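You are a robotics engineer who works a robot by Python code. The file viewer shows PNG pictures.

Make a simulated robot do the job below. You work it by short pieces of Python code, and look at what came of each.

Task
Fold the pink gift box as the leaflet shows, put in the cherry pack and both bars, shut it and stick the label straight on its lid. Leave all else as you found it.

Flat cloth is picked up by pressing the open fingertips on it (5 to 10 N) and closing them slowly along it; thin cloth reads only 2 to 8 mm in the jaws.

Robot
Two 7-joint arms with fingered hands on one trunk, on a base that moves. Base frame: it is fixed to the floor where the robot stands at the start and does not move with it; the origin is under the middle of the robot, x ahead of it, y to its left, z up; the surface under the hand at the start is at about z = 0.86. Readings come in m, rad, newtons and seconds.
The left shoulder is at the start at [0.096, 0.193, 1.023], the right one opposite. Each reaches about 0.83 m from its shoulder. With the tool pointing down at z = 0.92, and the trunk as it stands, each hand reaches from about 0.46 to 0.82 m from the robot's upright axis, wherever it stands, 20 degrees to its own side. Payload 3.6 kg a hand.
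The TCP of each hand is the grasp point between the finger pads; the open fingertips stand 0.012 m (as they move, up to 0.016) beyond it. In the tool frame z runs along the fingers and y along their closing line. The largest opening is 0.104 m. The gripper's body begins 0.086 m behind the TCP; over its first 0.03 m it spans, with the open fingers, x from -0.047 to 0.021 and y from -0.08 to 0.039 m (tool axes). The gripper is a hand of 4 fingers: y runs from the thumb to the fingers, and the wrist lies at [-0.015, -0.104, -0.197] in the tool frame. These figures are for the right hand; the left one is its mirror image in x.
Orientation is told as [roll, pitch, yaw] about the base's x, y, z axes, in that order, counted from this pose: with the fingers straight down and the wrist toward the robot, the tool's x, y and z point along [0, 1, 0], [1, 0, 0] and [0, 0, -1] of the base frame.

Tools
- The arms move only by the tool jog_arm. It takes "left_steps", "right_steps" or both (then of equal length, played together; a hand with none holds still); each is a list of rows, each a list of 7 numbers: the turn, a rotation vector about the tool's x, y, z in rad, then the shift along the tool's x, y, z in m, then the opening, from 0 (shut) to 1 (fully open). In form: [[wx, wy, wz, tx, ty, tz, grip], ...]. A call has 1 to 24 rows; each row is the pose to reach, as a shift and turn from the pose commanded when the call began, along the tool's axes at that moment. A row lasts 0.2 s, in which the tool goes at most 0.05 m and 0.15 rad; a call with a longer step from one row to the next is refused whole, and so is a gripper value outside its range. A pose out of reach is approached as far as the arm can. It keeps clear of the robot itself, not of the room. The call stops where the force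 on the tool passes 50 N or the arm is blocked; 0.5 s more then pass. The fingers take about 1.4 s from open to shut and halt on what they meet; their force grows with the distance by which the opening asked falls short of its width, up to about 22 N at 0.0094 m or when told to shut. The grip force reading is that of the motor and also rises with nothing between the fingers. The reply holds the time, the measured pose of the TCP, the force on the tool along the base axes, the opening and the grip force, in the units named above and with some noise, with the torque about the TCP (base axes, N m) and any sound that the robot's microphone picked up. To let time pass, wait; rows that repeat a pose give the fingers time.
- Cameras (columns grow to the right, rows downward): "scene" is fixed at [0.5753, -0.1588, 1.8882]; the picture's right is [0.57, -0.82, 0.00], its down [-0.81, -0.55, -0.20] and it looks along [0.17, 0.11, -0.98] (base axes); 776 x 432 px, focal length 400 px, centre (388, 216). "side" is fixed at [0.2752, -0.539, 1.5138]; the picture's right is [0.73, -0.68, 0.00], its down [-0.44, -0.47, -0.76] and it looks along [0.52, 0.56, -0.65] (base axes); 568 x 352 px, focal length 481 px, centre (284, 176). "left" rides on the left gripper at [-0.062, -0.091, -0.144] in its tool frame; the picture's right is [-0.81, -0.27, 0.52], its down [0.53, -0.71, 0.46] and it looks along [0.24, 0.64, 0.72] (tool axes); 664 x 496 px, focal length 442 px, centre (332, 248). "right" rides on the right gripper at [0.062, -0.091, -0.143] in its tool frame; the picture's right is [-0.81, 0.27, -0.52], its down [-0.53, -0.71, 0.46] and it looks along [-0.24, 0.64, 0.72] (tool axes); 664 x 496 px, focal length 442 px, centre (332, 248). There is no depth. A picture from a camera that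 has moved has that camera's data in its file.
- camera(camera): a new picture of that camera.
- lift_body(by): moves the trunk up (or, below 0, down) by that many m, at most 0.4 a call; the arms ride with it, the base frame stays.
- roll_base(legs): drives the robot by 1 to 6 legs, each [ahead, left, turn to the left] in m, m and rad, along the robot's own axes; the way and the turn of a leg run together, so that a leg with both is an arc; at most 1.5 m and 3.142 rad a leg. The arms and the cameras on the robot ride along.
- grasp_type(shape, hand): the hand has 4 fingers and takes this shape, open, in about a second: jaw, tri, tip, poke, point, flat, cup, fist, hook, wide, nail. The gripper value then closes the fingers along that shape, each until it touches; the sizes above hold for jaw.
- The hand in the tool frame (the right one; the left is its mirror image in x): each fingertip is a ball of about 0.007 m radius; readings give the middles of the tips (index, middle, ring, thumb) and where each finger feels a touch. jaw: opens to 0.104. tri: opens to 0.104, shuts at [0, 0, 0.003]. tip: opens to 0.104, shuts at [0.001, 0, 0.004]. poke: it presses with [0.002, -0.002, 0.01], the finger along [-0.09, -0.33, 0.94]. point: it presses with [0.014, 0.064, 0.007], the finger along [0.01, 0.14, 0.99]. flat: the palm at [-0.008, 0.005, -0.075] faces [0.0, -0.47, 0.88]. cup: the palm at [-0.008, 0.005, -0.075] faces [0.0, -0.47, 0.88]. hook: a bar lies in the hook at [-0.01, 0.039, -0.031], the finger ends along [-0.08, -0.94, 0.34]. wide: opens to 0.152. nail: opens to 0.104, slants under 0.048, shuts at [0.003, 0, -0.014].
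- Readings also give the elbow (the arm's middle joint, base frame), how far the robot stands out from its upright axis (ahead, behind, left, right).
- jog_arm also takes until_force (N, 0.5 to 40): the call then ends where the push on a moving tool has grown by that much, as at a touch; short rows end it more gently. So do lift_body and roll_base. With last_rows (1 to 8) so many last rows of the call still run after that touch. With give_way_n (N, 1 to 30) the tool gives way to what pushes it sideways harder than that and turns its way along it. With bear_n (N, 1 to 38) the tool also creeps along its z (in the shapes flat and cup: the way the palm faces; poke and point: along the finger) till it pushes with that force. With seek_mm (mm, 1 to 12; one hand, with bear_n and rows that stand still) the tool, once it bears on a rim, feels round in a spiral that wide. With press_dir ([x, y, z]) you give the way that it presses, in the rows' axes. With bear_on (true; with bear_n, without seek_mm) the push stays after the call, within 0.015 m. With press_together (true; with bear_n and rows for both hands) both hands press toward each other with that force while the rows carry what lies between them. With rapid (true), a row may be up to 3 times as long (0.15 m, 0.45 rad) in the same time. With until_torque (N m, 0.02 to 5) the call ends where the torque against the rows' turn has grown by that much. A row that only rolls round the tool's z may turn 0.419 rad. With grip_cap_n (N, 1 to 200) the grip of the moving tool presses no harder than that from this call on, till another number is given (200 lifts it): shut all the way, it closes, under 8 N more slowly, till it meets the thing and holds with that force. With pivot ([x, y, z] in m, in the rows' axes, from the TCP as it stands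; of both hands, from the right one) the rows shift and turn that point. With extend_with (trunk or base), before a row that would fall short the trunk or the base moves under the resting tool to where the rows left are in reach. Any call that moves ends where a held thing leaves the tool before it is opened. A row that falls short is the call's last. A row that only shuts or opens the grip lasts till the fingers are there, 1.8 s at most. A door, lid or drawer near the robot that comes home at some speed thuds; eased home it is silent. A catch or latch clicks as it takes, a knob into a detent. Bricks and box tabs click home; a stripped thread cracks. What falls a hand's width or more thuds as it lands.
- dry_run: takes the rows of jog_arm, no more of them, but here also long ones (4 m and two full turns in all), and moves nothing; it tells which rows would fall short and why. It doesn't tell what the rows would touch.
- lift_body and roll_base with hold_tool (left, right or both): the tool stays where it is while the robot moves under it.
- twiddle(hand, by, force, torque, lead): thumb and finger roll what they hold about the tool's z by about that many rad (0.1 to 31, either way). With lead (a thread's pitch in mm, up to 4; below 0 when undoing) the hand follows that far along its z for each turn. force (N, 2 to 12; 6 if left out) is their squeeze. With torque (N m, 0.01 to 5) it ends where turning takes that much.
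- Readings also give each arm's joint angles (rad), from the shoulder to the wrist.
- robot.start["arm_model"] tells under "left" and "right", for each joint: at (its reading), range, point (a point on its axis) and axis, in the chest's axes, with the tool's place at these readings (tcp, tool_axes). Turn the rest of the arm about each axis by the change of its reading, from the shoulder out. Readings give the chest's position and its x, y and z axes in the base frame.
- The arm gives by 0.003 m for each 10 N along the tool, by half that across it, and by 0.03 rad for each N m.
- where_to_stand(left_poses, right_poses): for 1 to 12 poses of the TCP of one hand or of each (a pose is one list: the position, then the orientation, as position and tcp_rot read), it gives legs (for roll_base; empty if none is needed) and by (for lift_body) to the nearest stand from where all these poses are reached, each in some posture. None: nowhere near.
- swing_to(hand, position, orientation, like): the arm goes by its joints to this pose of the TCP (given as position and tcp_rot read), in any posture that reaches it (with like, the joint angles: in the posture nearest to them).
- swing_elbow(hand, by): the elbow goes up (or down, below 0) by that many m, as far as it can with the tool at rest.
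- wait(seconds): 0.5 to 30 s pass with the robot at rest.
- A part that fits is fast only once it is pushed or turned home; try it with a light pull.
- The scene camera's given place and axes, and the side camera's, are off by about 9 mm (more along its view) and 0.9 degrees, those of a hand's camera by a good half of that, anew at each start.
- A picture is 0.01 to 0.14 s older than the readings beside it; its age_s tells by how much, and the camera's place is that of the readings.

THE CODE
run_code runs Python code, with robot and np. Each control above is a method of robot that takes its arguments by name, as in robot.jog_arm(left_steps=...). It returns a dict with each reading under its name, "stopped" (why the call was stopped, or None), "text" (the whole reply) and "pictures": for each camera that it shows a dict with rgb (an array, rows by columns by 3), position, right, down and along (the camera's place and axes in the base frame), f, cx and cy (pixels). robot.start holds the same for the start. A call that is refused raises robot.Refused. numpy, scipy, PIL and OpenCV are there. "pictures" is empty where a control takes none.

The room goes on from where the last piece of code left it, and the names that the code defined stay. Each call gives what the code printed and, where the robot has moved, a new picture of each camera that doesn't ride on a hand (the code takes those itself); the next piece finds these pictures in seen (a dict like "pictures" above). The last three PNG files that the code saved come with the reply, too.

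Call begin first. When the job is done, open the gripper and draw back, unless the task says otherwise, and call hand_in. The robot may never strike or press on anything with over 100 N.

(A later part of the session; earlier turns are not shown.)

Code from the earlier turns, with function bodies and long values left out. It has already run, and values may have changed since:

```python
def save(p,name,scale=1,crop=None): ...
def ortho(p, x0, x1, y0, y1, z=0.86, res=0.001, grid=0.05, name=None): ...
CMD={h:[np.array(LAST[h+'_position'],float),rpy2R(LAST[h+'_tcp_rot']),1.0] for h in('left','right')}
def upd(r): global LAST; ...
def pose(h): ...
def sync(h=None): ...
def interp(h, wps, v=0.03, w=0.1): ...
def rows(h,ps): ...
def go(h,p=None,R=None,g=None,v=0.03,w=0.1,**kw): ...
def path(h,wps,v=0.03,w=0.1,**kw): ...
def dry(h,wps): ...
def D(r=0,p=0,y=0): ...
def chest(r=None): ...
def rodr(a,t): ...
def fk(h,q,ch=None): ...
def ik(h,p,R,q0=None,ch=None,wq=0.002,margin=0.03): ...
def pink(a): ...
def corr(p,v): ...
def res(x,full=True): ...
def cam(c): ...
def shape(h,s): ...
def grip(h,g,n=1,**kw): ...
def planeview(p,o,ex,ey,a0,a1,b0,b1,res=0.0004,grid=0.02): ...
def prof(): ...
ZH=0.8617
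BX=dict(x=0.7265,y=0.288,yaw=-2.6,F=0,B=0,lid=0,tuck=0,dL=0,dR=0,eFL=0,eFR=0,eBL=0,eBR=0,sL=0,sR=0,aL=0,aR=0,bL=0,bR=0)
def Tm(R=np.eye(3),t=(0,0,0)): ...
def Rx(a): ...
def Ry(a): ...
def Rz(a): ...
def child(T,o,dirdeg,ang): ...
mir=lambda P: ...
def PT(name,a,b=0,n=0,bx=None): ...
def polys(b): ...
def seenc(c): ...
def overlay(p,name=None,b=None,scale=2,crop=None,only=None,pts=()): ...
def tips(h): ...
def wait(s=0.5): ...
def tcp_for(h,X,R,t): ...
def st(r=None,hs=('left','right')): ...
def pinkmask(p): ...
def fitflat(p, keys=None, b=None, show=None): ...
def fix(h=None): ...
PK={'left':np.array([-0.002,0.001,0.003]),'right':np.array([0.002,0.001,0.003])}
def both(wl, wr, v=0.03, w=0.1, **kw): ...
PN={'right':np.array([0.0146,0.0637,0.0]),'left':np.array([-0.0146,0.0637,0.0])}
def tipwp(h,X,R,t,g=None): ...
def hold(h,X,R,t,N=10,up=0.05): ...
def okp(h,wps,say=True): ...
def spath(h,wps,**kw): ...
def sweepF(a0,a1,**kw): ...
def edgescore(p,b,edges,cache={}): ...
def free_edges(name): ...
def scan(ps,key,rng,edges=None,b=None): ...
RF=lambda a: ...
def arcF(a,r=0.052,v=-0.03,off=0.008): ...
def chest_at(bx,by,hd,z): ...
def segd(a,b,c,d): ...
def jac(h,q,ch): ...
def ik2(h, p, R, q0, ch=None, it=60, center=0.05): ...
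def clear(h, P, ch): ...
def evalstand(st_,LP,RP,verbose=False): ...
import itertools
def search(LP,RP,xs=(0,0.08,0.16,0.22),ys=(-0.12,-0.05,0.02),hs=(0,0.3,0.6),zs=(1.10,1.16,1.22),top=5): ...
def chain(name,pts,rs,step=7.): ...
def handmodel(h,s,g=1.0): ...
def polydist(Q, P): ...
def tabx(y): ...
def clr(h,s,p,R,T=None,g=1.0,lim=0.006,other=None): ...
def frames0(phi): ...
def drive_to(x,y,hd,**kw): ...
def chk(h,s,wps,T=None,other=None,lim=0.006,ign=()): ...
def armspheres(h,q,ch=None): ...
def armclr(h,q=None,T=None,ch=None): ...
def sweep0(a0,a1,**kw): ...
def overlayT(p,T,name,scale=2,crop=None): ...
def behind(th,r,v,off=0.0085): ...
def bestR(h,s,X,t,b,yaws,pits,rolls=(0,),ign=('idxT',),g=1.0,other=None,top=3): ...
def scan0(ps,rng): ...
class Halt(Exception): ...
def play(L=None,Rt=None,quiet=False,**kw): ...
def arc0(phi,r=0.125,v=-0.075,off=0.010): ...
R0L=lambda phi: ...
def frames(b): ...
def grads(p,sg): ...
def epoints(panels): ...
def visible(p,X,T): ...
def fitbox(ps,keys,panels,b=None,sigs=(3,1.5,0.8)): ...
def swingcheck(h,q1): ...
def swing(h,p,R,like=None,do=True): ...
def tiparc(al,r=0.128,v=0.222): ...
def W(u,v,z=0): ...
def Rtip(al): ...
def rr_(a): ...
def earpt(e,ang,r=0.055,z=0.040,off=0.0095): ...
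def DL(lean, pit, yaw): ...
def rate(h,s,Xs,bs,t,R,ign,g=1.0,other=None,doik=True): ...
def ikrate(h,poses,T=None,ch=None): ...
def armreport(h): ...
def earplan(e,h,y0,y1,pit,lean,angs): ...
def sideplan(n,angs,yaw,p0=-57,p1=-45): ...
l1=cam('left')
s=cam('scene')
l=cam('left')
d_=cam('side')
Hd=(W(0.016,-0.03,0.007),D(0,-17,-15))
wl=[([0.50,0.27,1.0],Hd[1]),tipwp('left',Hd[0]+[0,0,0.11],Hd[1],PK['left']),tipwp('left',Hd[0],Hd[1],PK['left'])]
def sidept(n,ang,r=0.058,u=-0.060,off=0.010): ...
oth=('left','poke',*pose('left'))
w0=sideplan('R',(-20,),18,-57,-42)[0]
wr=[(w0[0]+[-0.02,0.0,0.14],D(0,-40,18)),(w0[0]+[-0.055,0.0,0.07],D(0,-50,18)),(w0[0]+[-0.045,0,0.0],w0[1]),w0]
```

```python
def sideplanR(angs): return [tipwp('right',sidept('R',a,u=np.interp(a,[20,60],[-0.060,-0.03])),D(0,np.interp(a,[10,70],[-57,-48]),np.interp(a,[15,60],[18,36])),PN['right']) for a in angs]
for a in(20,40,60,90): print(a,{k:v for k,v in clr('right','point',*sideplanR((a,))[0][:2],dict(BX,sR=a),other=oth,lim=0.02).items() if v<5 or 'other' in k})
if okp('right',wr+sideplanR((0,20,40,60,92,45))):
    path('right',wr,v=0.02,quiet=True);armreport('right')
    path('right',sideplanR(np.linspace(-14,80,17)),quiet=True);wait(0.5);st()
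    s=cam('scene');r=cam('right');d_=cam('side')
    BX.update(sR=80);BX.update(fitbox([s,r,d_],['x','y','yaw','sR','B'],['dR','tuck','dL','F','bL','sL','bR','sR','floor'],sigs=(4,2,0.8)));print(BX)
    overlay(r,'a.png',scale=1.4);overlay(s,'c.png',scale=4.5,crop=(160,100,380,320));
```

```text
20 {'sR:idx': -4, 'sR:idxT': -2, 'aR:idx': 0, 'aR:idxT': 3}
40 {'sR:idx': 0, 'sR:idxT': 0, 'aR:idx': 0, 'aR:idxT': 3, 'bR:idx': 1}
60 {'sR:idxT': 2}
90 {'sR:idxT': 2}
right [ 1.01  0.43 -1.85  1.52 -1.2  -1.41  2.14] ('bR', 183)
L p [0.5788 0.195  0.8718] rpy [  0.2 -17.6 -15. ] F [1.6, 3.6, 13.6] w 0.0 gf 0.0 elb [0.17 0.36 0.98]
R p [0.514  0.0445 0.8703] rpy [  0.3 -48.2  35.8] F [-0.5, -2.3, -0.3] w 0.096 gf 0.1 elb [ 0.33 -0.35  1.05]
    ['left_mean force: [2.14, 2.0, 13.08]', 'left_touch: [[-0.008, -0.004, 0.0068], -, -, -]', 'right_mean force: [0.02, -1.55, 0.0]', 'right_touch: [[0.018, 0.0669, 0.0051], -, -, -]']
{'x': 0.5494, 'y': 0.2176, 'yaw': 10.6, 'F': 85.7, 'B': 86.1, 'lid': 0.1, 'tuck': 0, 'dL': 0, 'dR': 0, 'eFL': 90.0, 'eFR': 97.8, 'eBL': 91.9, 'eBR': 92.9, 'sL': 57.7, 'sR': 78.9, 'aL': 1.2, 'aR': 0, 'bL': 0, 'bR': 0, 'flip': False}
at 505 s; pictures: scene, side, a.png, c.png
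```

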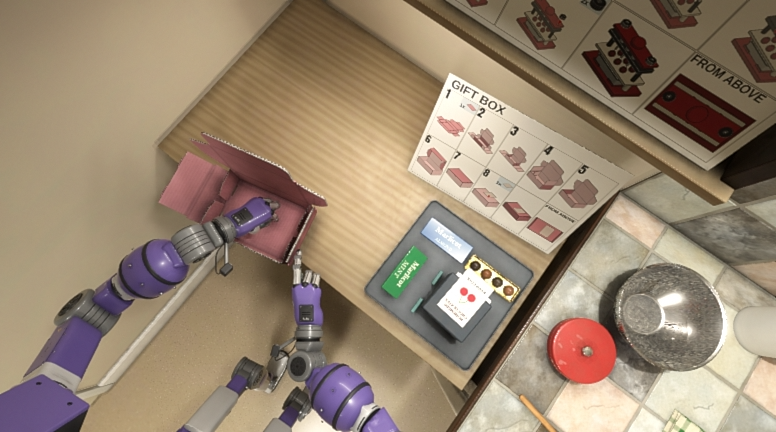

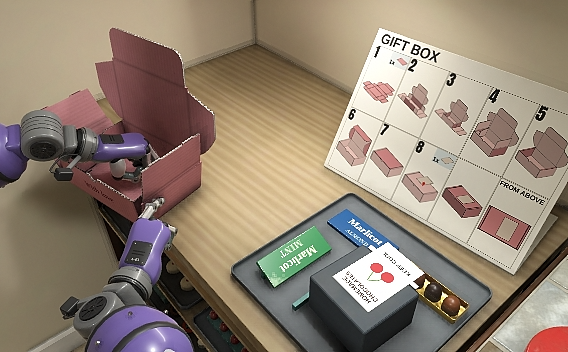

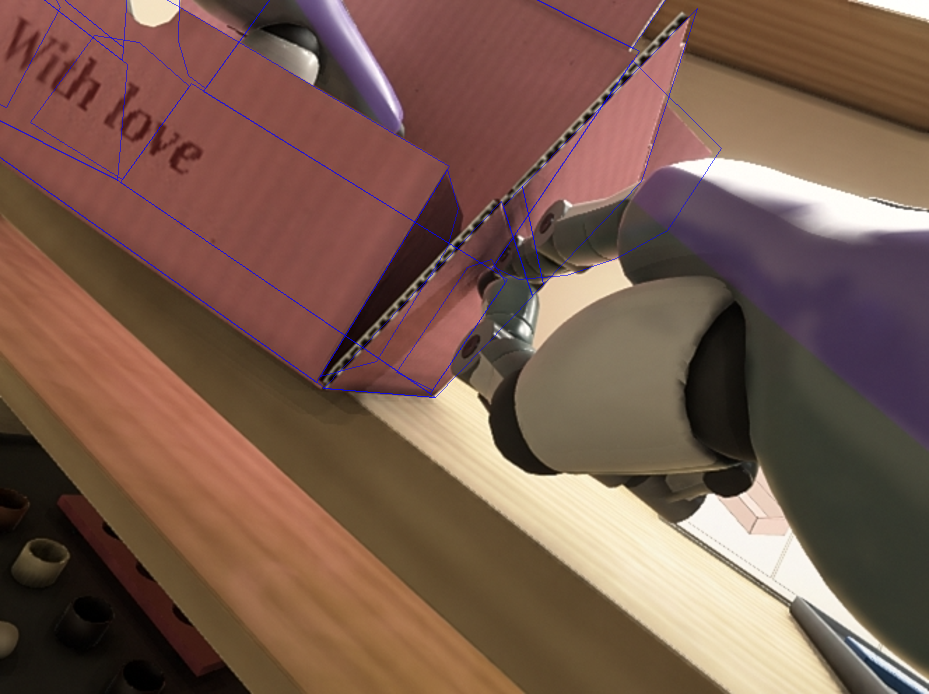

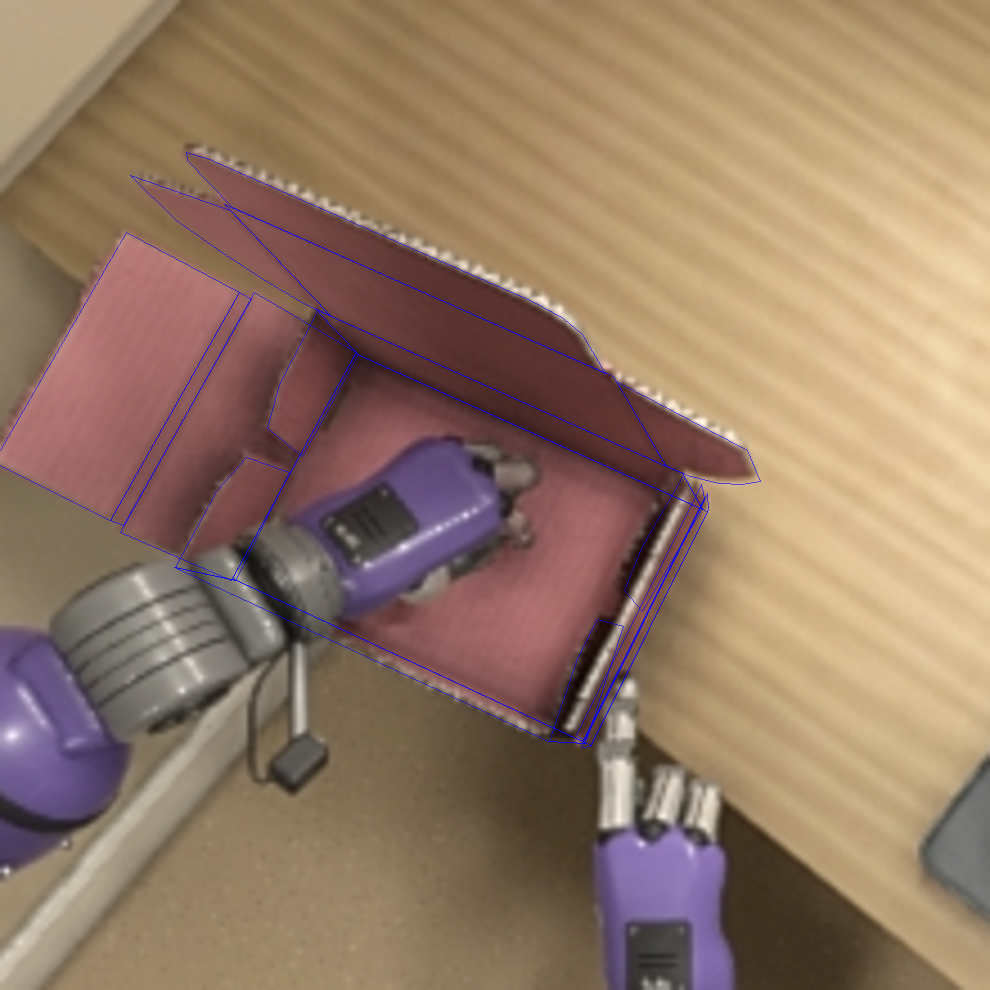

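```python
path('right',[tipwp('right',sidept('R',a,u=-0.045),D(0,-48,40),PN['right']) for a in(72,62,52,45)],quiet=True)
go('right',CMD['right'][0]+[-0.04,-0.01,0.02],quiet=True)
def rollstate(n,psi,b=None):
    s_=90 if psi>=0 else 90+psi;ps=max(psi,0)
    return dict(b or BX,**{'s'+n:s_,'a'+n:ps/2,'b'+n:ps/2})
def rollwp(n,psi,b=None,d=0.052,uc=-0.010,gap=0.003,pit=None,extra=0.0):
    h='left' if n=='L' else 'right';b=b or BX;sg=1 if n=='L' else -1;bs=rollstate(n,psi,b)
    X=PT('b'+n,d,-sg*uc,-0.0093+extra,bs)
    pit=np.interp(psi,[60,150],[-16,-7]) if pit is None else pit
    R=D(0,pit,b['yaw']-sg*90)
    out=Rz(b['yaw'])@[0,sg,0];wall=np.array([b['x'],b['y'],0])@out+0.117+0.0013
    span=(wall+0.008+gap-X@out)/np.cos(np.radians(pit)) if psi>=85 else np.interp(psi,[20,85],[0.09,0.082])
    g=float(np.clip((span-0.0145)/0.104,0,1))
    return (X-R@[0,0.007+0.052*g,0.0035],R,g)
for n,h in(('L','left'),('R','right')):
    b=dict(BX,x=0.66,y=0.15,yaw=35 if n=='L' else -25,sL=58,sR=55)
    for psi in(-35,0,45,85,110,135,160,180):
        p,R,g=rollwp(n,psi,b);print(n,psi,round(g,2),{k:v for k,v in clr(h,'jaw',p,R,rollstate(n,psi,b),g).items() if v<3})
```

```text
L -35 0.73 {'bL:idx': -9, 'bL:idxT': -7, 'bL:mid': -2, 'bL:mid2': -6, 'bL:midT': 1, 'bL:ring': -8, 'bL:ring2': -7, 'bL:ringT': 0}
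L 0 0.73 {'bL:idx': 2, 'bL:idxT': -1, 'bL:mid': 0, 'bL:mid2': -3, 'bL:midT': 1, 'bL:ring2': 0, 'bL:ringT': 2}
L 45 0.7 {'bL:idxT': 1, 'bL:midT': 1}
L 85 0.54 {'bL:idxT': 1, 'bL:midT': 1}
L 110 0.56 {'bL:idxT': 1, 'bL:midT': 1}
L 135 0.47 {'bL:idxT': 1, 'bL:midT': 1}
L 160 0.31 {'bL:idxT': 1, 'bL:midT': 1, 'bL:ringT': 2}
L 180 0.15 {'bL:idxT': 1, 'bL:midT': 1, 'bL:ringT': 1}
R -35 0.73 {'bR:idx': -9, 'bR:idxT': -7, 'bR:mid': -2, 'bR:mid2': -6, 'bR:midT': 1, 'bR:ring': -8, 'bR:ring2': -7, 'bR:ringT': 0}
R 0 0.73 {'bR:idx': 2, 'bR:idxT': -1, 'bR:mid': 0, 'bR:mid2': -3, 'bR:midT': 1, 'bR:ring2': 0, 'bR:ringT': 2}
R 45 0.7 {'bR:idxT': 1, 'bR:midT': 1}
R 85 0.54 {'bR:idxT': 1, 'bR:midT': 1}
R 110 0.56 {'bR:idxT': 1, 'bR:midT': 1}
R 135 0.47 {'bR:idxT': 1, 'bR:midT': 1}
R 160 0.31 {'bR:idxT': 1, 'bR:midT': 1, 'bR:ringT': 2}
R 180 0.15 {'eFR:idxT': -2, 'eFR:midT': 2, 'bR:idxT': 1, 'bR:midT': 1, 'bR:ringT': 1}
at 507 s; pictures: scene, side
```

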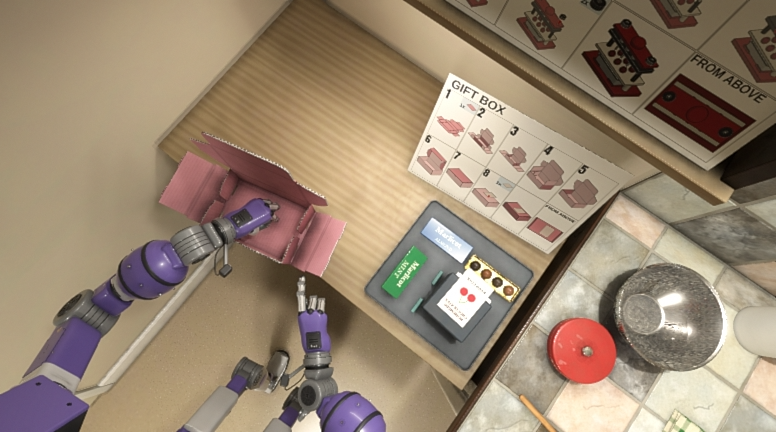

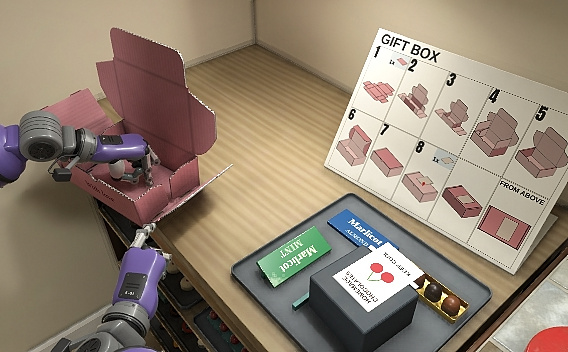

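```python
def Wb(b,u,v,z=0): return np.array([b['x'],b['y'],ZH])+Rz(b['yaw'])@[u,v,z]
stand=(0.0254,-0.0206,0.106,1.2238);out=[]
for x,y,yaw in itertools.product((0.62,0.66),(0.12,0.17),(15,30,45)):
    b=dict(BX,x=x,y=y,yaw=yaw)
    LP=[rollwp('L',psi,b) for psi in(-45,45,180)]
    RP=[tipwp('right',Wb(b,0.0,-0.04,0.007),D(0,-17,yaw+10),PK['right'])]
    wl_=min(clr('left','jaw',p,R,b,g,0.2).get('WALL:wrist',200) for p,R,g in LP)
    out.append((round(evalstand(stand,LP,RP),2),x,y,yaw,wl_))
print(sorted(out,reverse=True))
```

```text
[(np.float64(0.52), 0.66, 0.12, 45, 99), (np.float64(0.52), 0.62, 0.12, 45, 99), (np.float64(0.42), 0.62, 0.17, 45, 66), (np.float64(0.4), 0.66, 0.17, 45, 65), (np.float64(0.25), 0.62, 0.12, 30, 48), (np.float64(0.24), 0.66, 0.12, 30, 46), (np.float64(-0.12), 0.62, 0.12, 15, 3), (np.float64(-0.15), 0.62, 0.17, 30, -2), (np.float64(-0.16), 0.66, 0.17, 30, -4), (np.float64(-0.53), 0.66, 0.17, 15, -48), (np.float64(-15.1), 0.66, 0.12, 15, 2), (np.float64(-15.55), 0.62, 0.17, 15, -47)]
at 507 s; pictures: none, as the robot has not moved
```

```python
go('left',CMD['left'][0]+[0,0,0.02],quiet=True);fix('left')
BX.update(sR=52)
wl=[(CMD['left'][0]+[-0.005,0,0.08],None),([0.50,0.22,1.06],D(0,-20,-15)),([0.47,0.38,1.07],D(0,-20,-20))]
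print(chk('left','poke',wl));spath('left',wl,quiet=True)
wr=[([0.44,0.05,0.96],D(0,-35,30)),([0.47,0.10,1.02],D(0,-20,20))]
print(chk('right','point',wr));spath('right',wr,quiet=True);shape('right','jaw');armreport('right')
s=cam('scene');r=cam('right');d_=cam('side');l=cam('left')
BX.update(fitbox([s,r,d_,l],['x','y','yaw','sR','sL','B','F'],['dR','tuck','dL','F','bL','sL','bR','sR','floor'],sigs=(4,2,0.8)));print(BX)
overlay(r,'a.png',scale=1.4)
def pinchF(b,v=-0.025,z=0.042,pit=-12): return (PT('F',z,-v,0,b),D(0,pit,b['yaw']))
tgt=dict(BX,x=0.665,y=0.14,yaw=45)
P,R=pinchF(BX);print(chk('right','jaw',[(P+[0,0,0.07],R,0.4),(P,R,0.4)]),okp('right',[(P+[0,0,0.07],R),(P,R),pinchF(tgt)]))
```

```text
{}
{'sR:idxT': 3}
right [ 1.66  0.31 -1.46  2.22  0.32 -1.72  1.44] ('bR', 176)
{'x': 0.5587, 'y': 0.2202, 'yaw': 10.1, 'F': 88.5, 'B': 86.2, 'lid': 0.1, 'tuck': 0, 'dL': 0, 'dR': 0, 'eFL': 90.0, 'eFR': 97.8, 'eBL': 91.9, 'eBR': 92.9, 'sL': 57.1, 'sR': 46.4, 'aL': 1.2, 'aR': 0, 'bL': 0, 'bR': 0, 'flip': False}
{} True
at 515 s; pictures: scene, side, a.png
```

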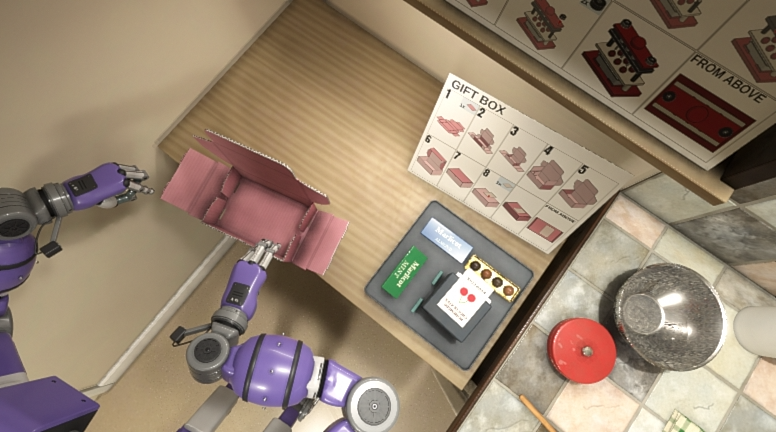

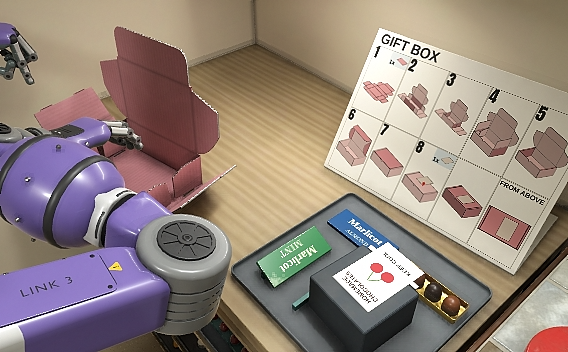

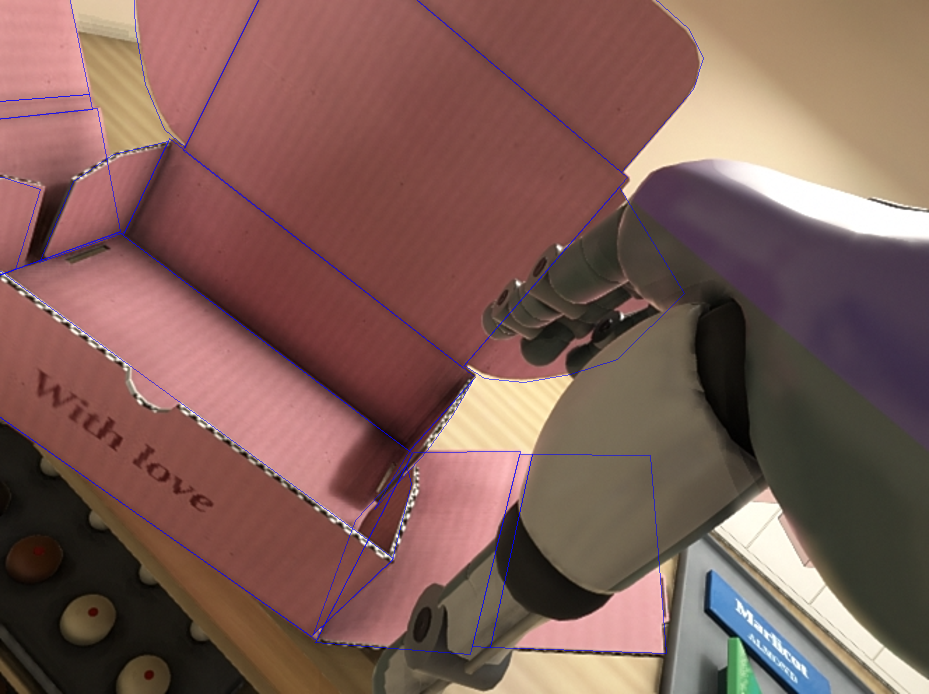

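```python
def movebox(h,tgt,mid=(),v=-0.025,cap=15):
    P,R=pinchF(BX,v)
    spath(h,[(P+[0,0,0.07],R,0.4),(P,R,0.4)],quiet=True)
    grip(h,0,1,grip_cap_n=cap)
    wps=[]
    b0=BX
    for b1 in list(mid)+[tgt]:
        n=int(max(np.hypot(b1['x']-b0['x'],b1['y']-b0['y'])/0.008,abs(b1['yaw']-b0['yaw'])/2.5))+1
        for t in np.arange(1,n+1)/n: wps.append(pinchF(dict(BX,**{k:b0[k]+(b1[k]-b0[k])*t for k in('x','y','yaw')}),v))
        b0=b1
    path(h,wps)
    grip(h,0.4,3,quiet=True)
    BX.update(x=tgt['x'],y=tgt['y'],yaw=tgt['yaw'])
    go(h,CMD[h][0]+Rz(BX['yaw'])@[-0.015,0,0.075],quiet=True)
movebox('right',tgt,[dict(BX,x=0.63,y=0.19,yaw=18)])
s=cam('scene');r=cam('right');d_=cam('side');l=cam('left')
BX.update(fitbox([s,r,d_,l],['x','y','yaw'],['dR','tuck','dL','F','bL','sL','bR','sR','floor'],sigs=(8,4,2)))
BX.update(fitbox([s,r,d_,l],['x','y','yaw','sR','sL','B','F'],['dR','tuck','dL','F','bL','sL','bR','sR','floor'],sigs=(2,0.8)));print(BX)
overlay(l,'a.png',scale=1.4);overlay(r,'b.png',scale=1.4);
```

```text
R p [0.4892 0.1828 0.9049] rpy [ -0.4 -12.1  10.5] F [0.5, 0.3, -0.2] w 0.0006 gf 14.9 elb [ 0.38 -0.14  1.08]
    ['left_mean force: [-0.03, 0.1, -0.16]', 'right_mean force: [-0.02, 0.25, 0.01]', 'right_touch: [[0.0059, -0.0004, 0.0038], [-0.011, -0.0005, 0.0017], [-0.0269, 0.0005, -0.0012], [0.0003, -0.0029, 0.0034]]']
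R p [0.6305 0.0697 0.9052] rpy [ -0.1 -12.   45. ] F [-0.7, -0.5, 0.0] w 0.0002 gf 15.2 elb [ 0.4  -0.29  1.14]
    ['right_touch: [[0.0041, 0.0014, 0.0032], [-0.0103, -0.0018, 0.0021], [-0.0252, -0.0031, -0.0015], [-0.0001, -0.0034, 0.0029]]']
{'x': 0.6776, 'y': 0.1317, 'yaw': 35.8, 'F': 88.4, 'B': 86.3, 'lid': 0.1, 'tuck': 0, 'dL': 0, 'dR': 0, 'eFL': 90.0, 'eFR': 97.8, 'eBL': 91.9, 'eBR': 92.9, 'sL': 54.8, 'sR': 43.2, 'aL': 1.2, 'aR': 0, 'bL': 0, 'bR': 0, 'flip': False}
at 528 s; pictures: scene, side, a.png, b.png
```

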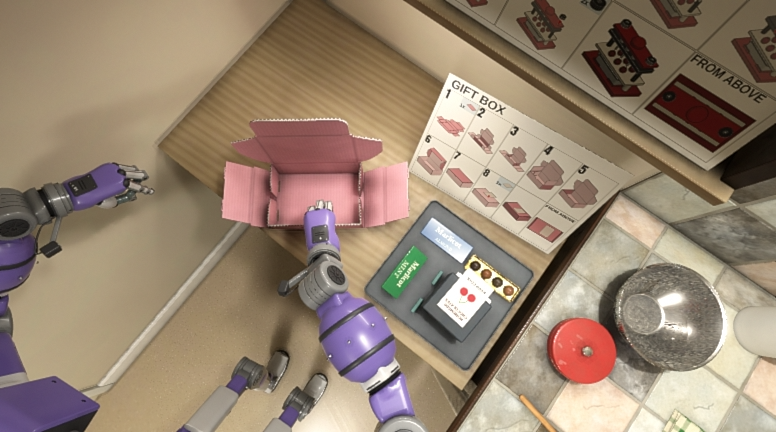

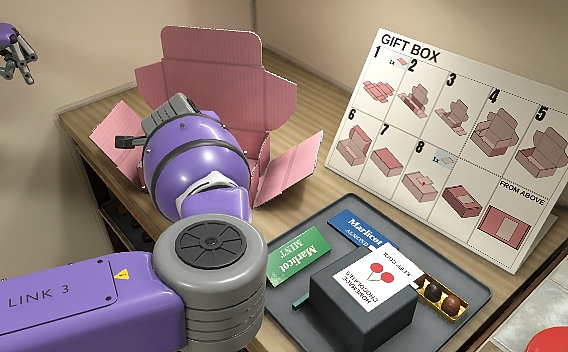

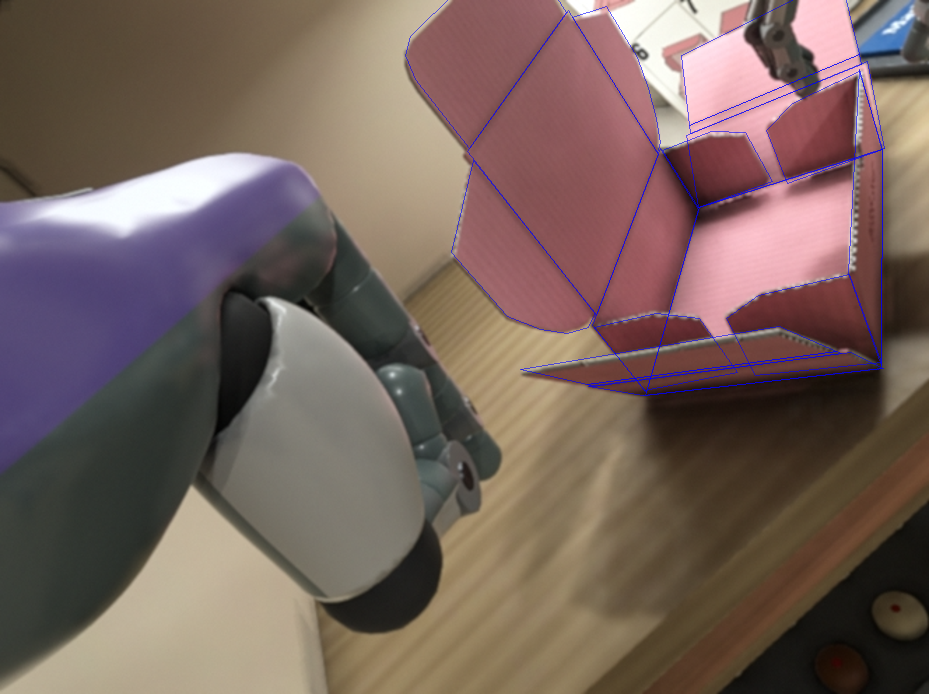

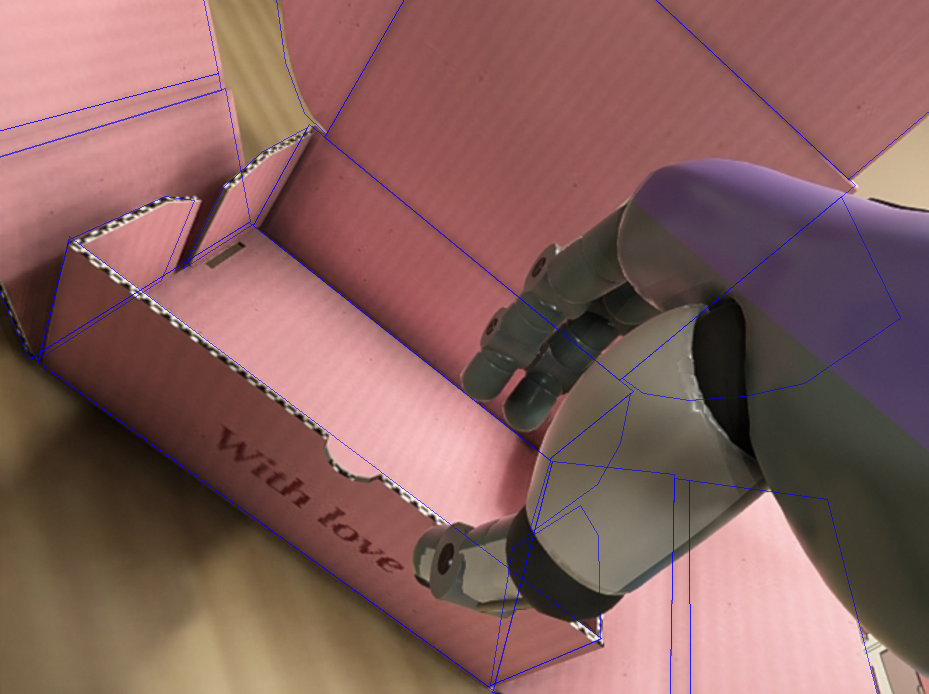

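```python
go('right',CMD['right'][0]+[0,0,0.02],quiet=True);shape('right','poke');shape('left','jaw')
Hd=(W(0.004,-0.04,0.007),D(0,-16,BX['yaw']+14))
print(chk('right','poke',[tipwp('right',Hd[0]+[0,0,0.11],Hd[1],PK['right']),tipwp('right',Hd[0],Hd[1],PK['right'])],ign=('idxT',)))
hold('right',*Hd,PK['right'],N=28,up=0.11)
oth=('right','poke',*pose('right'))
for psi in(-52,-35,0,45,85,110,135,160,180):
    p,R,g=rollwp('L',psi);print(psi,{k:v for k,v in clr('left','jaw',p,R,rollstate('L',max(psi,-35)),g,0.025,oth).items() if (v<3 and not k.startswith('bL')) or 'WALL' in k or 'other' in k})
w0=rollwp('L',-55);wl=[(w0[0]+Rz(BX['yaw'])@[0,0.02,0.08],w0[1],w0[2]),w0]
print(chk('left','jaw',wl,lim=0.02),okp('left',wl+[rollwp('L',a) for a in(0,45,90,135,180)]));armreport('left')
```

```text
{}
R p [0.7053 0.101  0.8715] rpy [  0.2 -16.4  50. ] F [-1.4, -0.5, 11.8] w 0.0 gf 0.0 elb [ 0.41 -0.21  1.11]
    ['right_touch: [[0.0047, 0.0039, 0.01], -, -, -]']
-52 {}
-35 {}
0 {}
45 {}
85 {}
110 {}
135 {}
160 {}
180 {}
{'bL:mid': 20} True
left [ 0.42  1.09  0.4   2.    1.45 -1.13 -0.21] ('bL', 321)
at 537 s; pictures: scene, side
```

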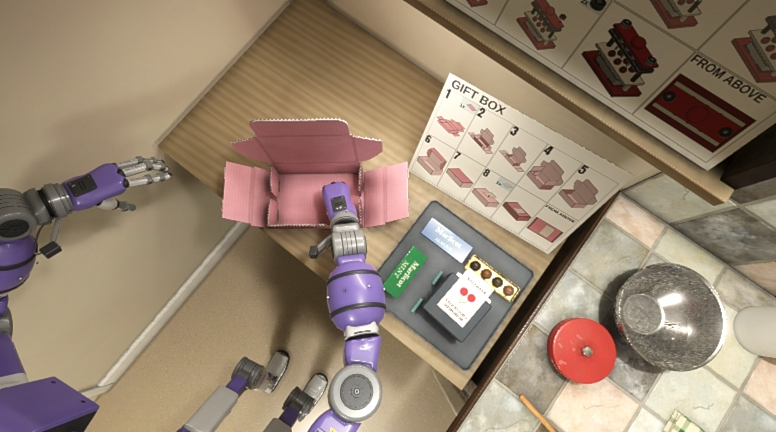

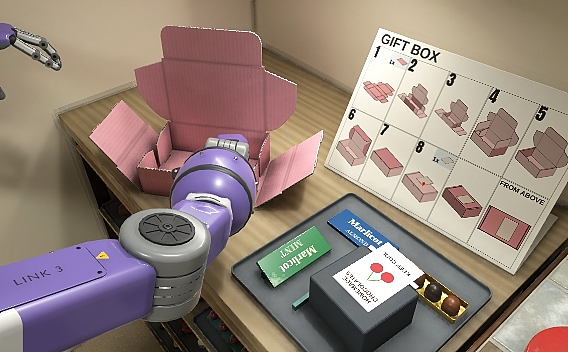

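```python
grip('left',w0[2],1,quiet=True,grip_cap_n=14)
path('left',wl,v=0.02,quiet=True);armreport('left')
ims=[]
for a0,a1 in((-50,0),(0,45),(45,88)):
    path('left',[rollwp('L',a) for a in np.linspace(a0,a1,10)],quiet=True);wait(0.5);st()
    ims.append(np.array(overlay(cam('right'),None,rollstate('L',a1),scale=1,only=['sL','aL','bL','F','B'])))
save(np.hstack(ims),'a.png');overlay(cam('left'),'b.png',rollstate('L',88),scale=1.4);overlay(cam('side'),'c.png',rollstate('L',88),scale=4,crop=(70,20,330,230));
```

```text
left [ 0.83  0.87 -0.14  1.41  1.7  -1.33 -1.11] ('bL', 217)
L p [0.5689 0.2648 0.9872] rpy [  0.2 -16.3 -54.5] F [-0.5, 0.2, 0.5] w 0.076 gf 0.1 elb [0.22 0.4  1.05]
R p [0.7073 0.0997 0.8713] rpy [  0.1 -16.2  50. ] F [-1.8, -0.4, 13.1] w 0.0 gf 0.0 elb [ 0.41 -0.21  1.11]
    ['left_mean force: [-0.25, 0.27, 0.26]', 'left_touch: [-, [0.0109, 0.0622, -0.0073], -, -]', 'right_mean force: [-2.02, -0.59, 12.18]', 'right_touch: [[0.0072, -0.0074, 0.0075], -, -, -]']
L p [0.5942 0.2307 0.9793] rpy [  0.1 -16.4 -54.4] F [-0.4, 2.4, 0.7] w 0.0711 gf 0.1 elb [0.24 0.37 1.05]
R p [0.7072 0.0996 0.8714] rpy [  0.1 -16.2  50. ] F [-1.9, -1.2, 12.6] w 0.0 gf 0.0 elb [ 0.41 -0.21  1.11]
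    ['left_mean force: [-0.38, 1.9, 1.33]', 'left_touch: [[-0.0099, 0.0455, 0.0109], -, -, -]', 'right_mean force: [-2.29, -1.24, 12.3]', 'right_touch: [[0.0072, -0.0078, 0.0073], -, -, -]']
L p [0.6124 0.2052 0.9483] rpy [  0.2 -13.4 -54.5] F [-0.9, 0.9, 1.5] w 0.0574 gf 0.1 elb [0.26 0.35 1.04]
R p [0.7075 0.0997 0.8713] rpy [  0.1 -16.2  50. ] F [-0.7, 0.0, 11.9] w 0.0 gf 0.1 elb [ 0.4  -0.21  1.11]
    ['left_mean force: [-0.35, 0.62, 1.72]', 'left_touch: [-, [0.0082, 0.0342, 0.0122], -, -]', 'right_mean force: [-1.37, -0.42, 11.42]', 'right_touch: [[0.0075, -0.0083, 0.0068], -, -, -]']
at 552 s; pictures: scene, side, a.png, b.png, c.png
```

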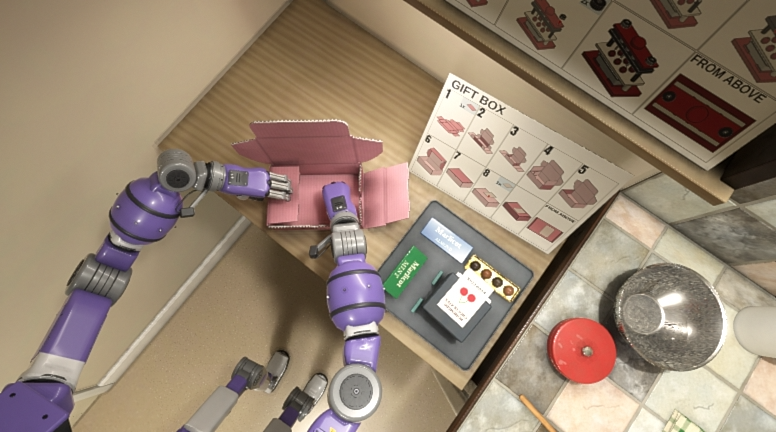

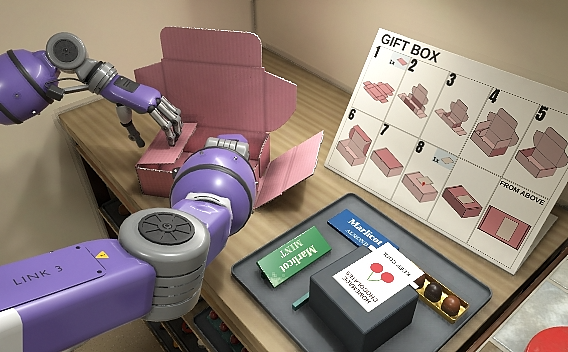

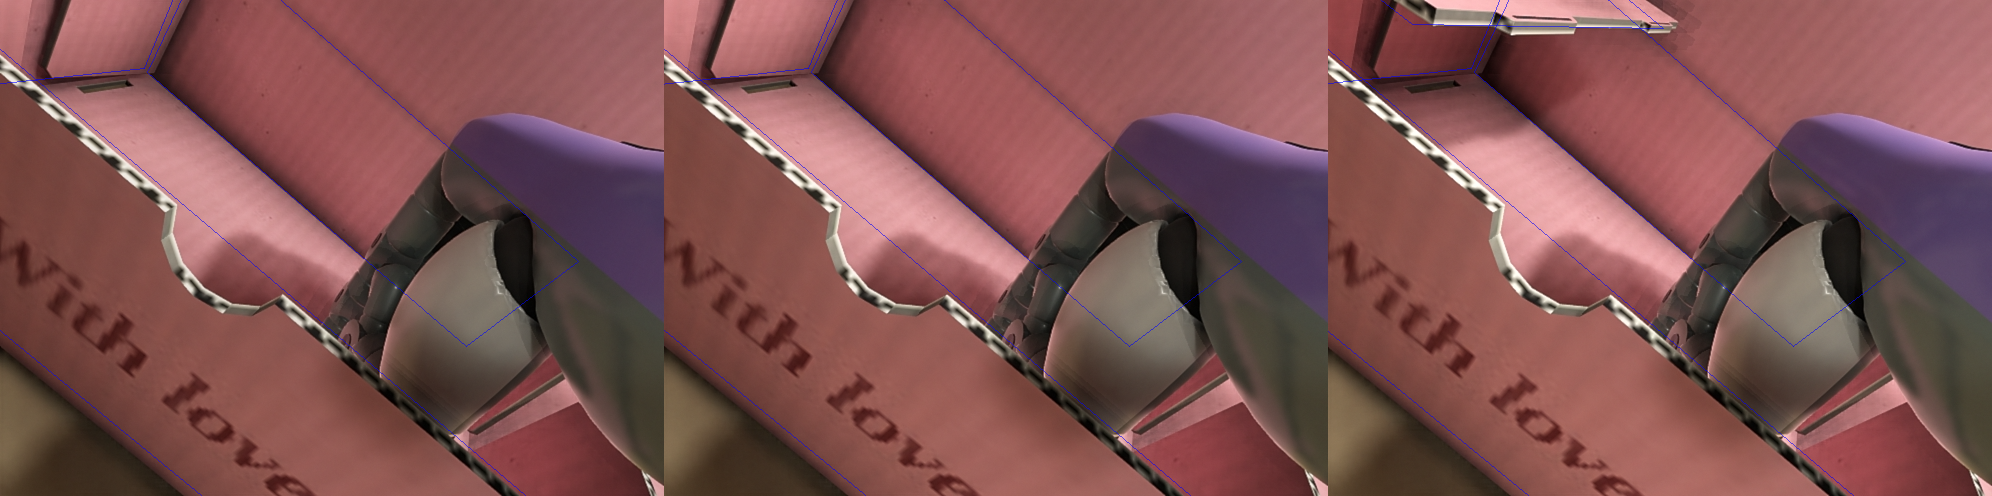

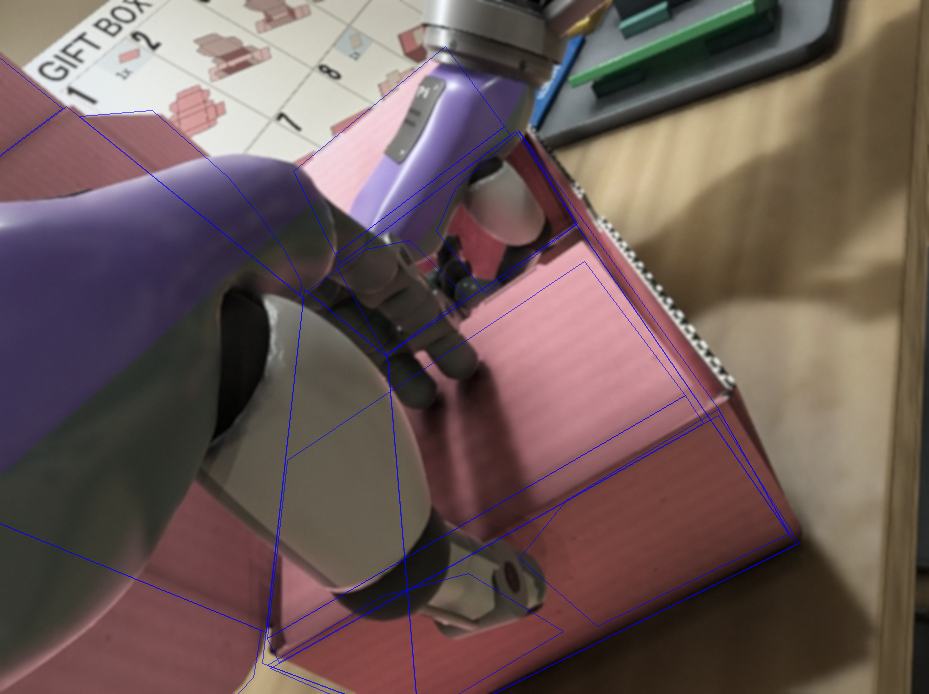

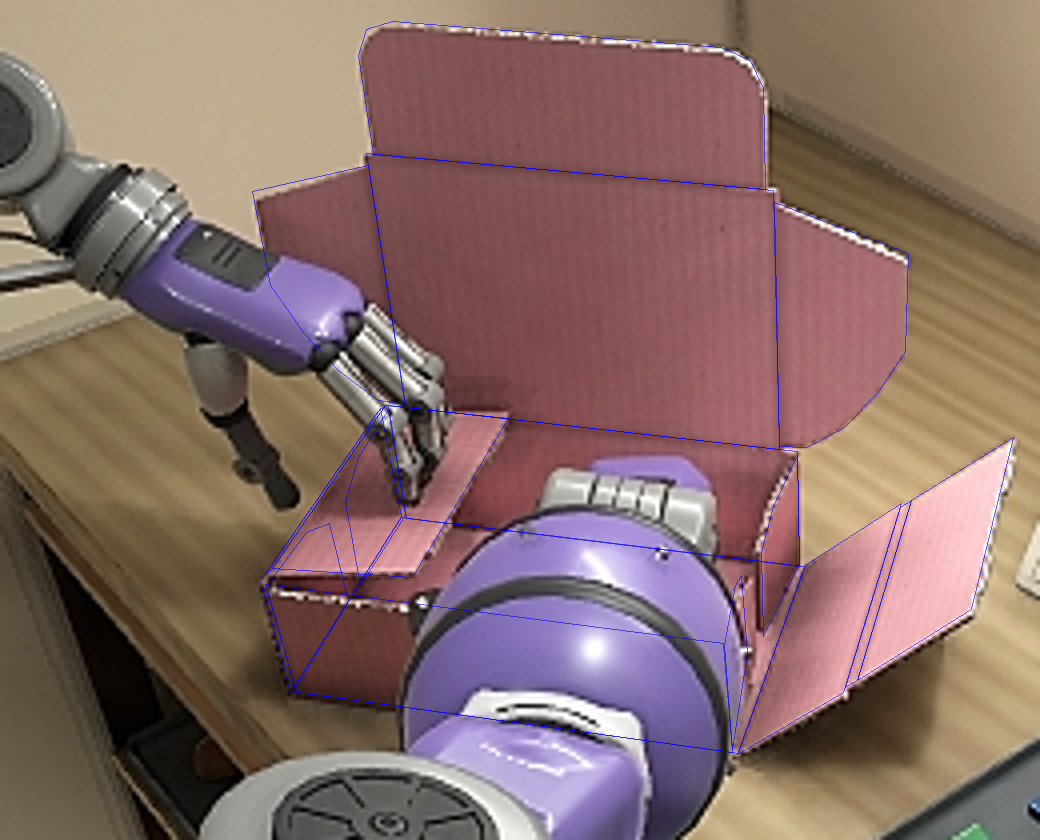

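```python
ims=[]
for a0,a1 in((92,120),(124,150),(153,166)):
    path('left',[rollwp('L',a) for a in np.linspace(a0,a1,8)],quiet=True);wait(0.5);st(hs=['left'])
    ims.append(np.array(overlay(cam('right'),None,rollstate('L',a1),scale=1.6,crop=(0,0,400,260),only=['sL','aL','bL'])))
save(np.hstack(ims),'a.png');overlay(cam('left'),'b.png',rollstate('L',166),scale=1.4);
```

```text
L p [0.6135 0.2045 0.9199] rpy [  0.2 -10.3 -54.5] F [-0.3, 0.7, 0.9] w 0.057 gf 0.2 elb [0.26 0.35 1.04]
    ['left_mean force: [0.6, 0.09, 1.17]', 'left_touch: [-, [0.0086, 0.0344, 0.0122], -, -]', 'right_mean force: [-1.33, -0.72, 12.13]', 'right_touch: [[0.0068, -0.008, 0.007], -, -, -]']
L p [0.6092 0.2108 0.897 ] rpy [  0.1  -7.2 -54.6] F [0.3, -1.7, 2.3] w 0.0404 gf 0.1 elb [0.26 0.35 1.04]
    ['left_mean force: [0.67, -1.42, 1.49]', 'left_touch: [[-0.0054, 0.022, 0.0067], [0.0108, 0.0215, 0.0066], -, -]', 'right_mean force: [-0.95, -0.03, 12.32]', 'right_touch: [[0.0072, -0.0081, 0.0075], -, -, -]']
L p [0.6067 0.214  0.8911] rpy [  0.1  -7.4 -54.6] F [3.9, -4.2, 1.7] w 0.0293 gf 0.0 elb [0.26 0.35 1.04]
    ['left_mean force: [3.12, -4.04, 2.06]', 'left_touch: [[-0.0067, 0.0165, 0.0052], [0.0115, 0.0163, 0.0054], [0.0273, 0.0161, 0.0008], -]', 'right_mean force: [-1.29, 0.57, 11.77]', 'right_touch: [[0.0062, -0.0081, 0.007], -, -, -]']
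at 560 s; pictures: scene, side, a.png, b.png
```

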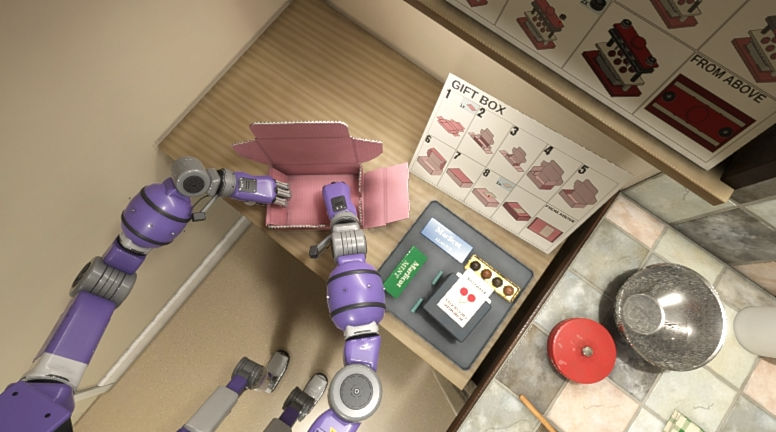

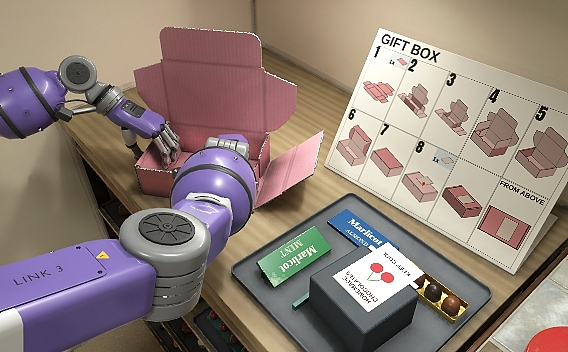

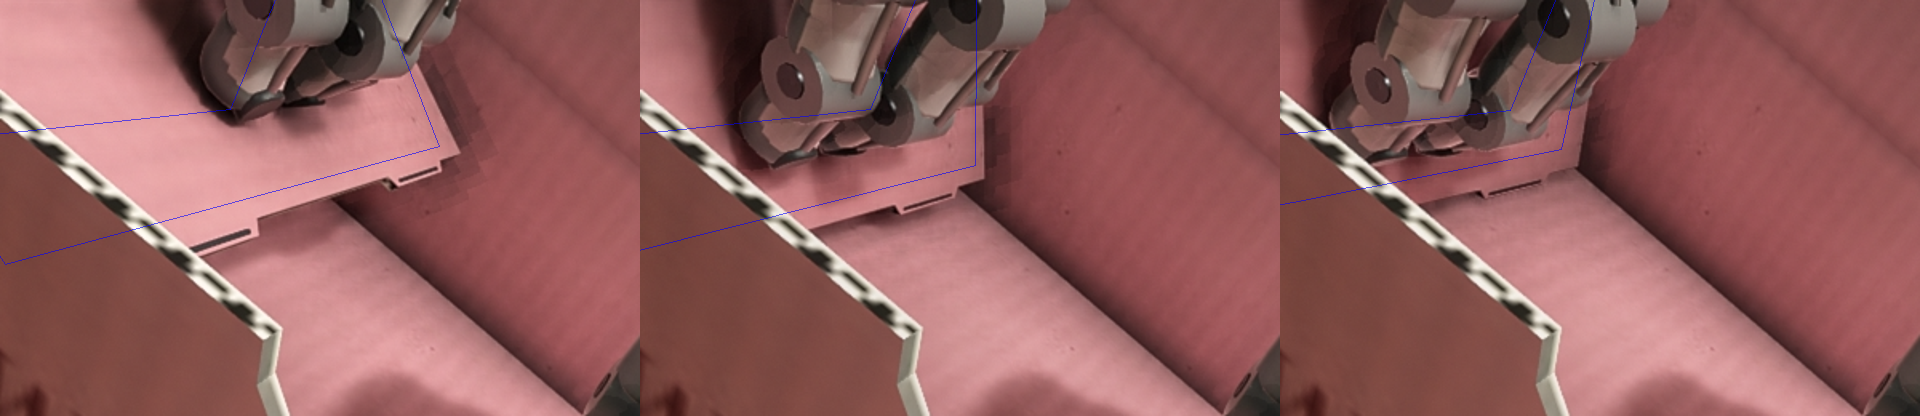

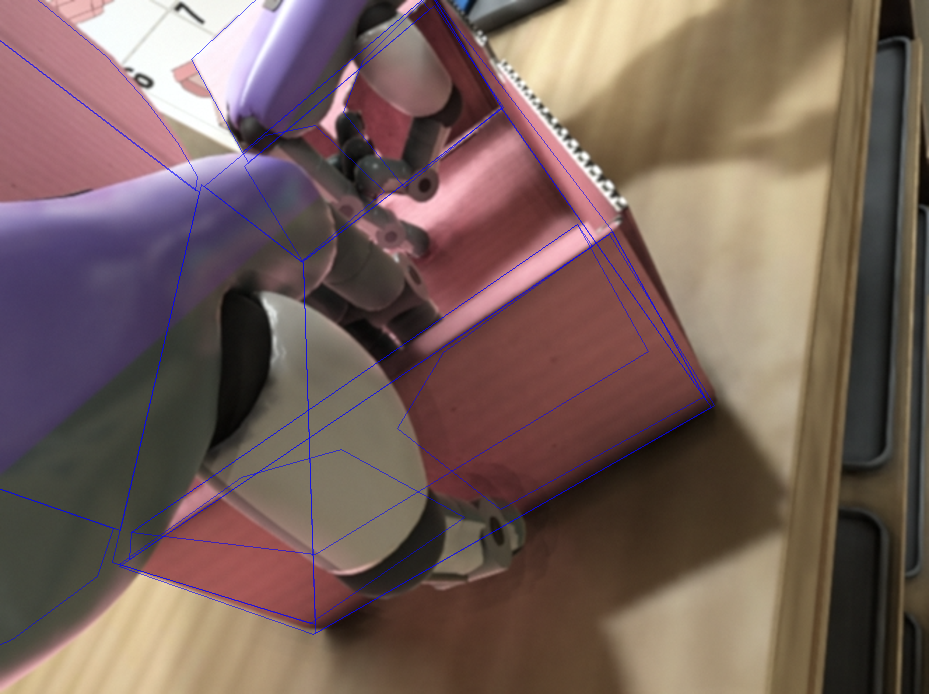

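```python
ims=[]
for a,gp in((169,0.0),(174,-0.001),(180,-0.002)):
    path('left',[rollwp('L',a,gap=gp)]*2,v=0.002);wait(0.5);st(hs=['left'])
    ims.append(np.array(overlay(cam('right'),None,rollstate('L',a),scale=2.4,crop=(0,0,260,180),only=[])))
save(np.hstack(ims),'a.png');overlay(cam('left'),'b.png',rollstate('L',180),scale=1.4);
```

```text
L p [0.6082 0.2143 0.8909] rpy [  0.2  -7.4 -54.8] F [2.0, -4.0, 3.4] w 0.0263 gf 12.1 elb [0.26 0.35 1.03]
    ['left_touch: [[-0.0057, 0.016, 0.0048], [0.0108, 0.0153, 0.0047], [0.0278, 0.0145, 0.0018], [0.0007, -0.0089, 0.0019]]', 'right_touch: [[0.0081, -0.0075, 0.0074], -, -, -]']
L p [0.6083 0.2143 0.891 ] rpy [  0.2  -7.4 -54.8] F [3.0, -4.3, 2.9] w 0.0257 gf 10.2 elb [0.26 0.35 1.03]
    ['left_mean force: [2.82, -4.67, 3.53]', 'left_touch: [[-0.0055, 0.016, 0.0055], [0.0116, 0.0163, 0.0053], [0.0283, 0.015, 0.0009], [-0.0008, -0.0077, 0.0021]]', 'right_mean force: [-1.58, 0.59, 11.86]', 'right_touch: [[0.0073, -0.0078, 0.0062], -, -, -]']
L p [0.6084 0.2145 0.8909] rpy [  0.2  -7.5 -54.8] F [2.3, -5.1, 5.7] w 0.0247 gf 14.1 elb [0.26 0.35 1.03]
    ['left_touch: [[-0.0059, 0.0149, 0.0052], [0.0111, 0.0157, 0.0051], [0.0288, 0.015, 0.0016], [-0.0009, -0.0085, 0.0026]]', 'right_touch: [[0.0071, -0.008, 0.0064], -, -, -]']
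L p [0.6084 0.2144 0.8909] rpy [  0.2  -7.5 -54.8] F [2.5, -4.8, 5.0] w 0.0246 gf 14.3 elb [0.26 0.35 1.03]
    ['left_mean force: [3.07, -4.56, 5.79]', 'left_touch: [[-0.0055, 0.0151, 0.005], [0.0111, 0.0154, 0.0053], [0.028, 0.0152, 0.0003], [-0.0004, -0.0081, 0.0017]]', 'right_mean force: [-1.19, 0.4, 12.06]', 'right_touch: [[0.0071, -0.0079, 0.0073], -, -, -]']
L p [0.6079 0.2148 0.8907] rpy [  0.3  -7.8 -54.8] F [5.7, -7.4, 7.6] w 0.0243 gf 13.4 elb [0.26 0.35 1.03]
    ['left_touch: [[-0.0057, 0.0165, 0.0053], [0.0116, 0.0159, 0.0048], [0.0281, 0.0155, 0.0004], [-0.0006, -0.0071, 0.0026]]', 'right_touch: [[0.0069, -0.0074, 0.0075], -, -, -]']
L p [0.6061 0.2136 0.8895] rpy [  0.3  -7.8 -54.8] F [6.0, -6.9, 8.7] w 0.0243 gf 14.8 elb [0.26 0.35 1.03]
    ['left_mean force: [5.23, -7.36, 8.16]', 'left_touch: [[-0.0059, 0.0165, 0.0047], [0.0118, 0.0167, 0.0044], [0.0274, 0.0148, 0.0007], [0.0002, -0.0071, 0.0018]]', 'right_mean force: [-1.74, 0.86, 11.75]', 'right_touch: [[0.0068, -0.0079, 0.0072], -, -, -]']
at 564 s; pictures: scene, side, a.png, b.png
```

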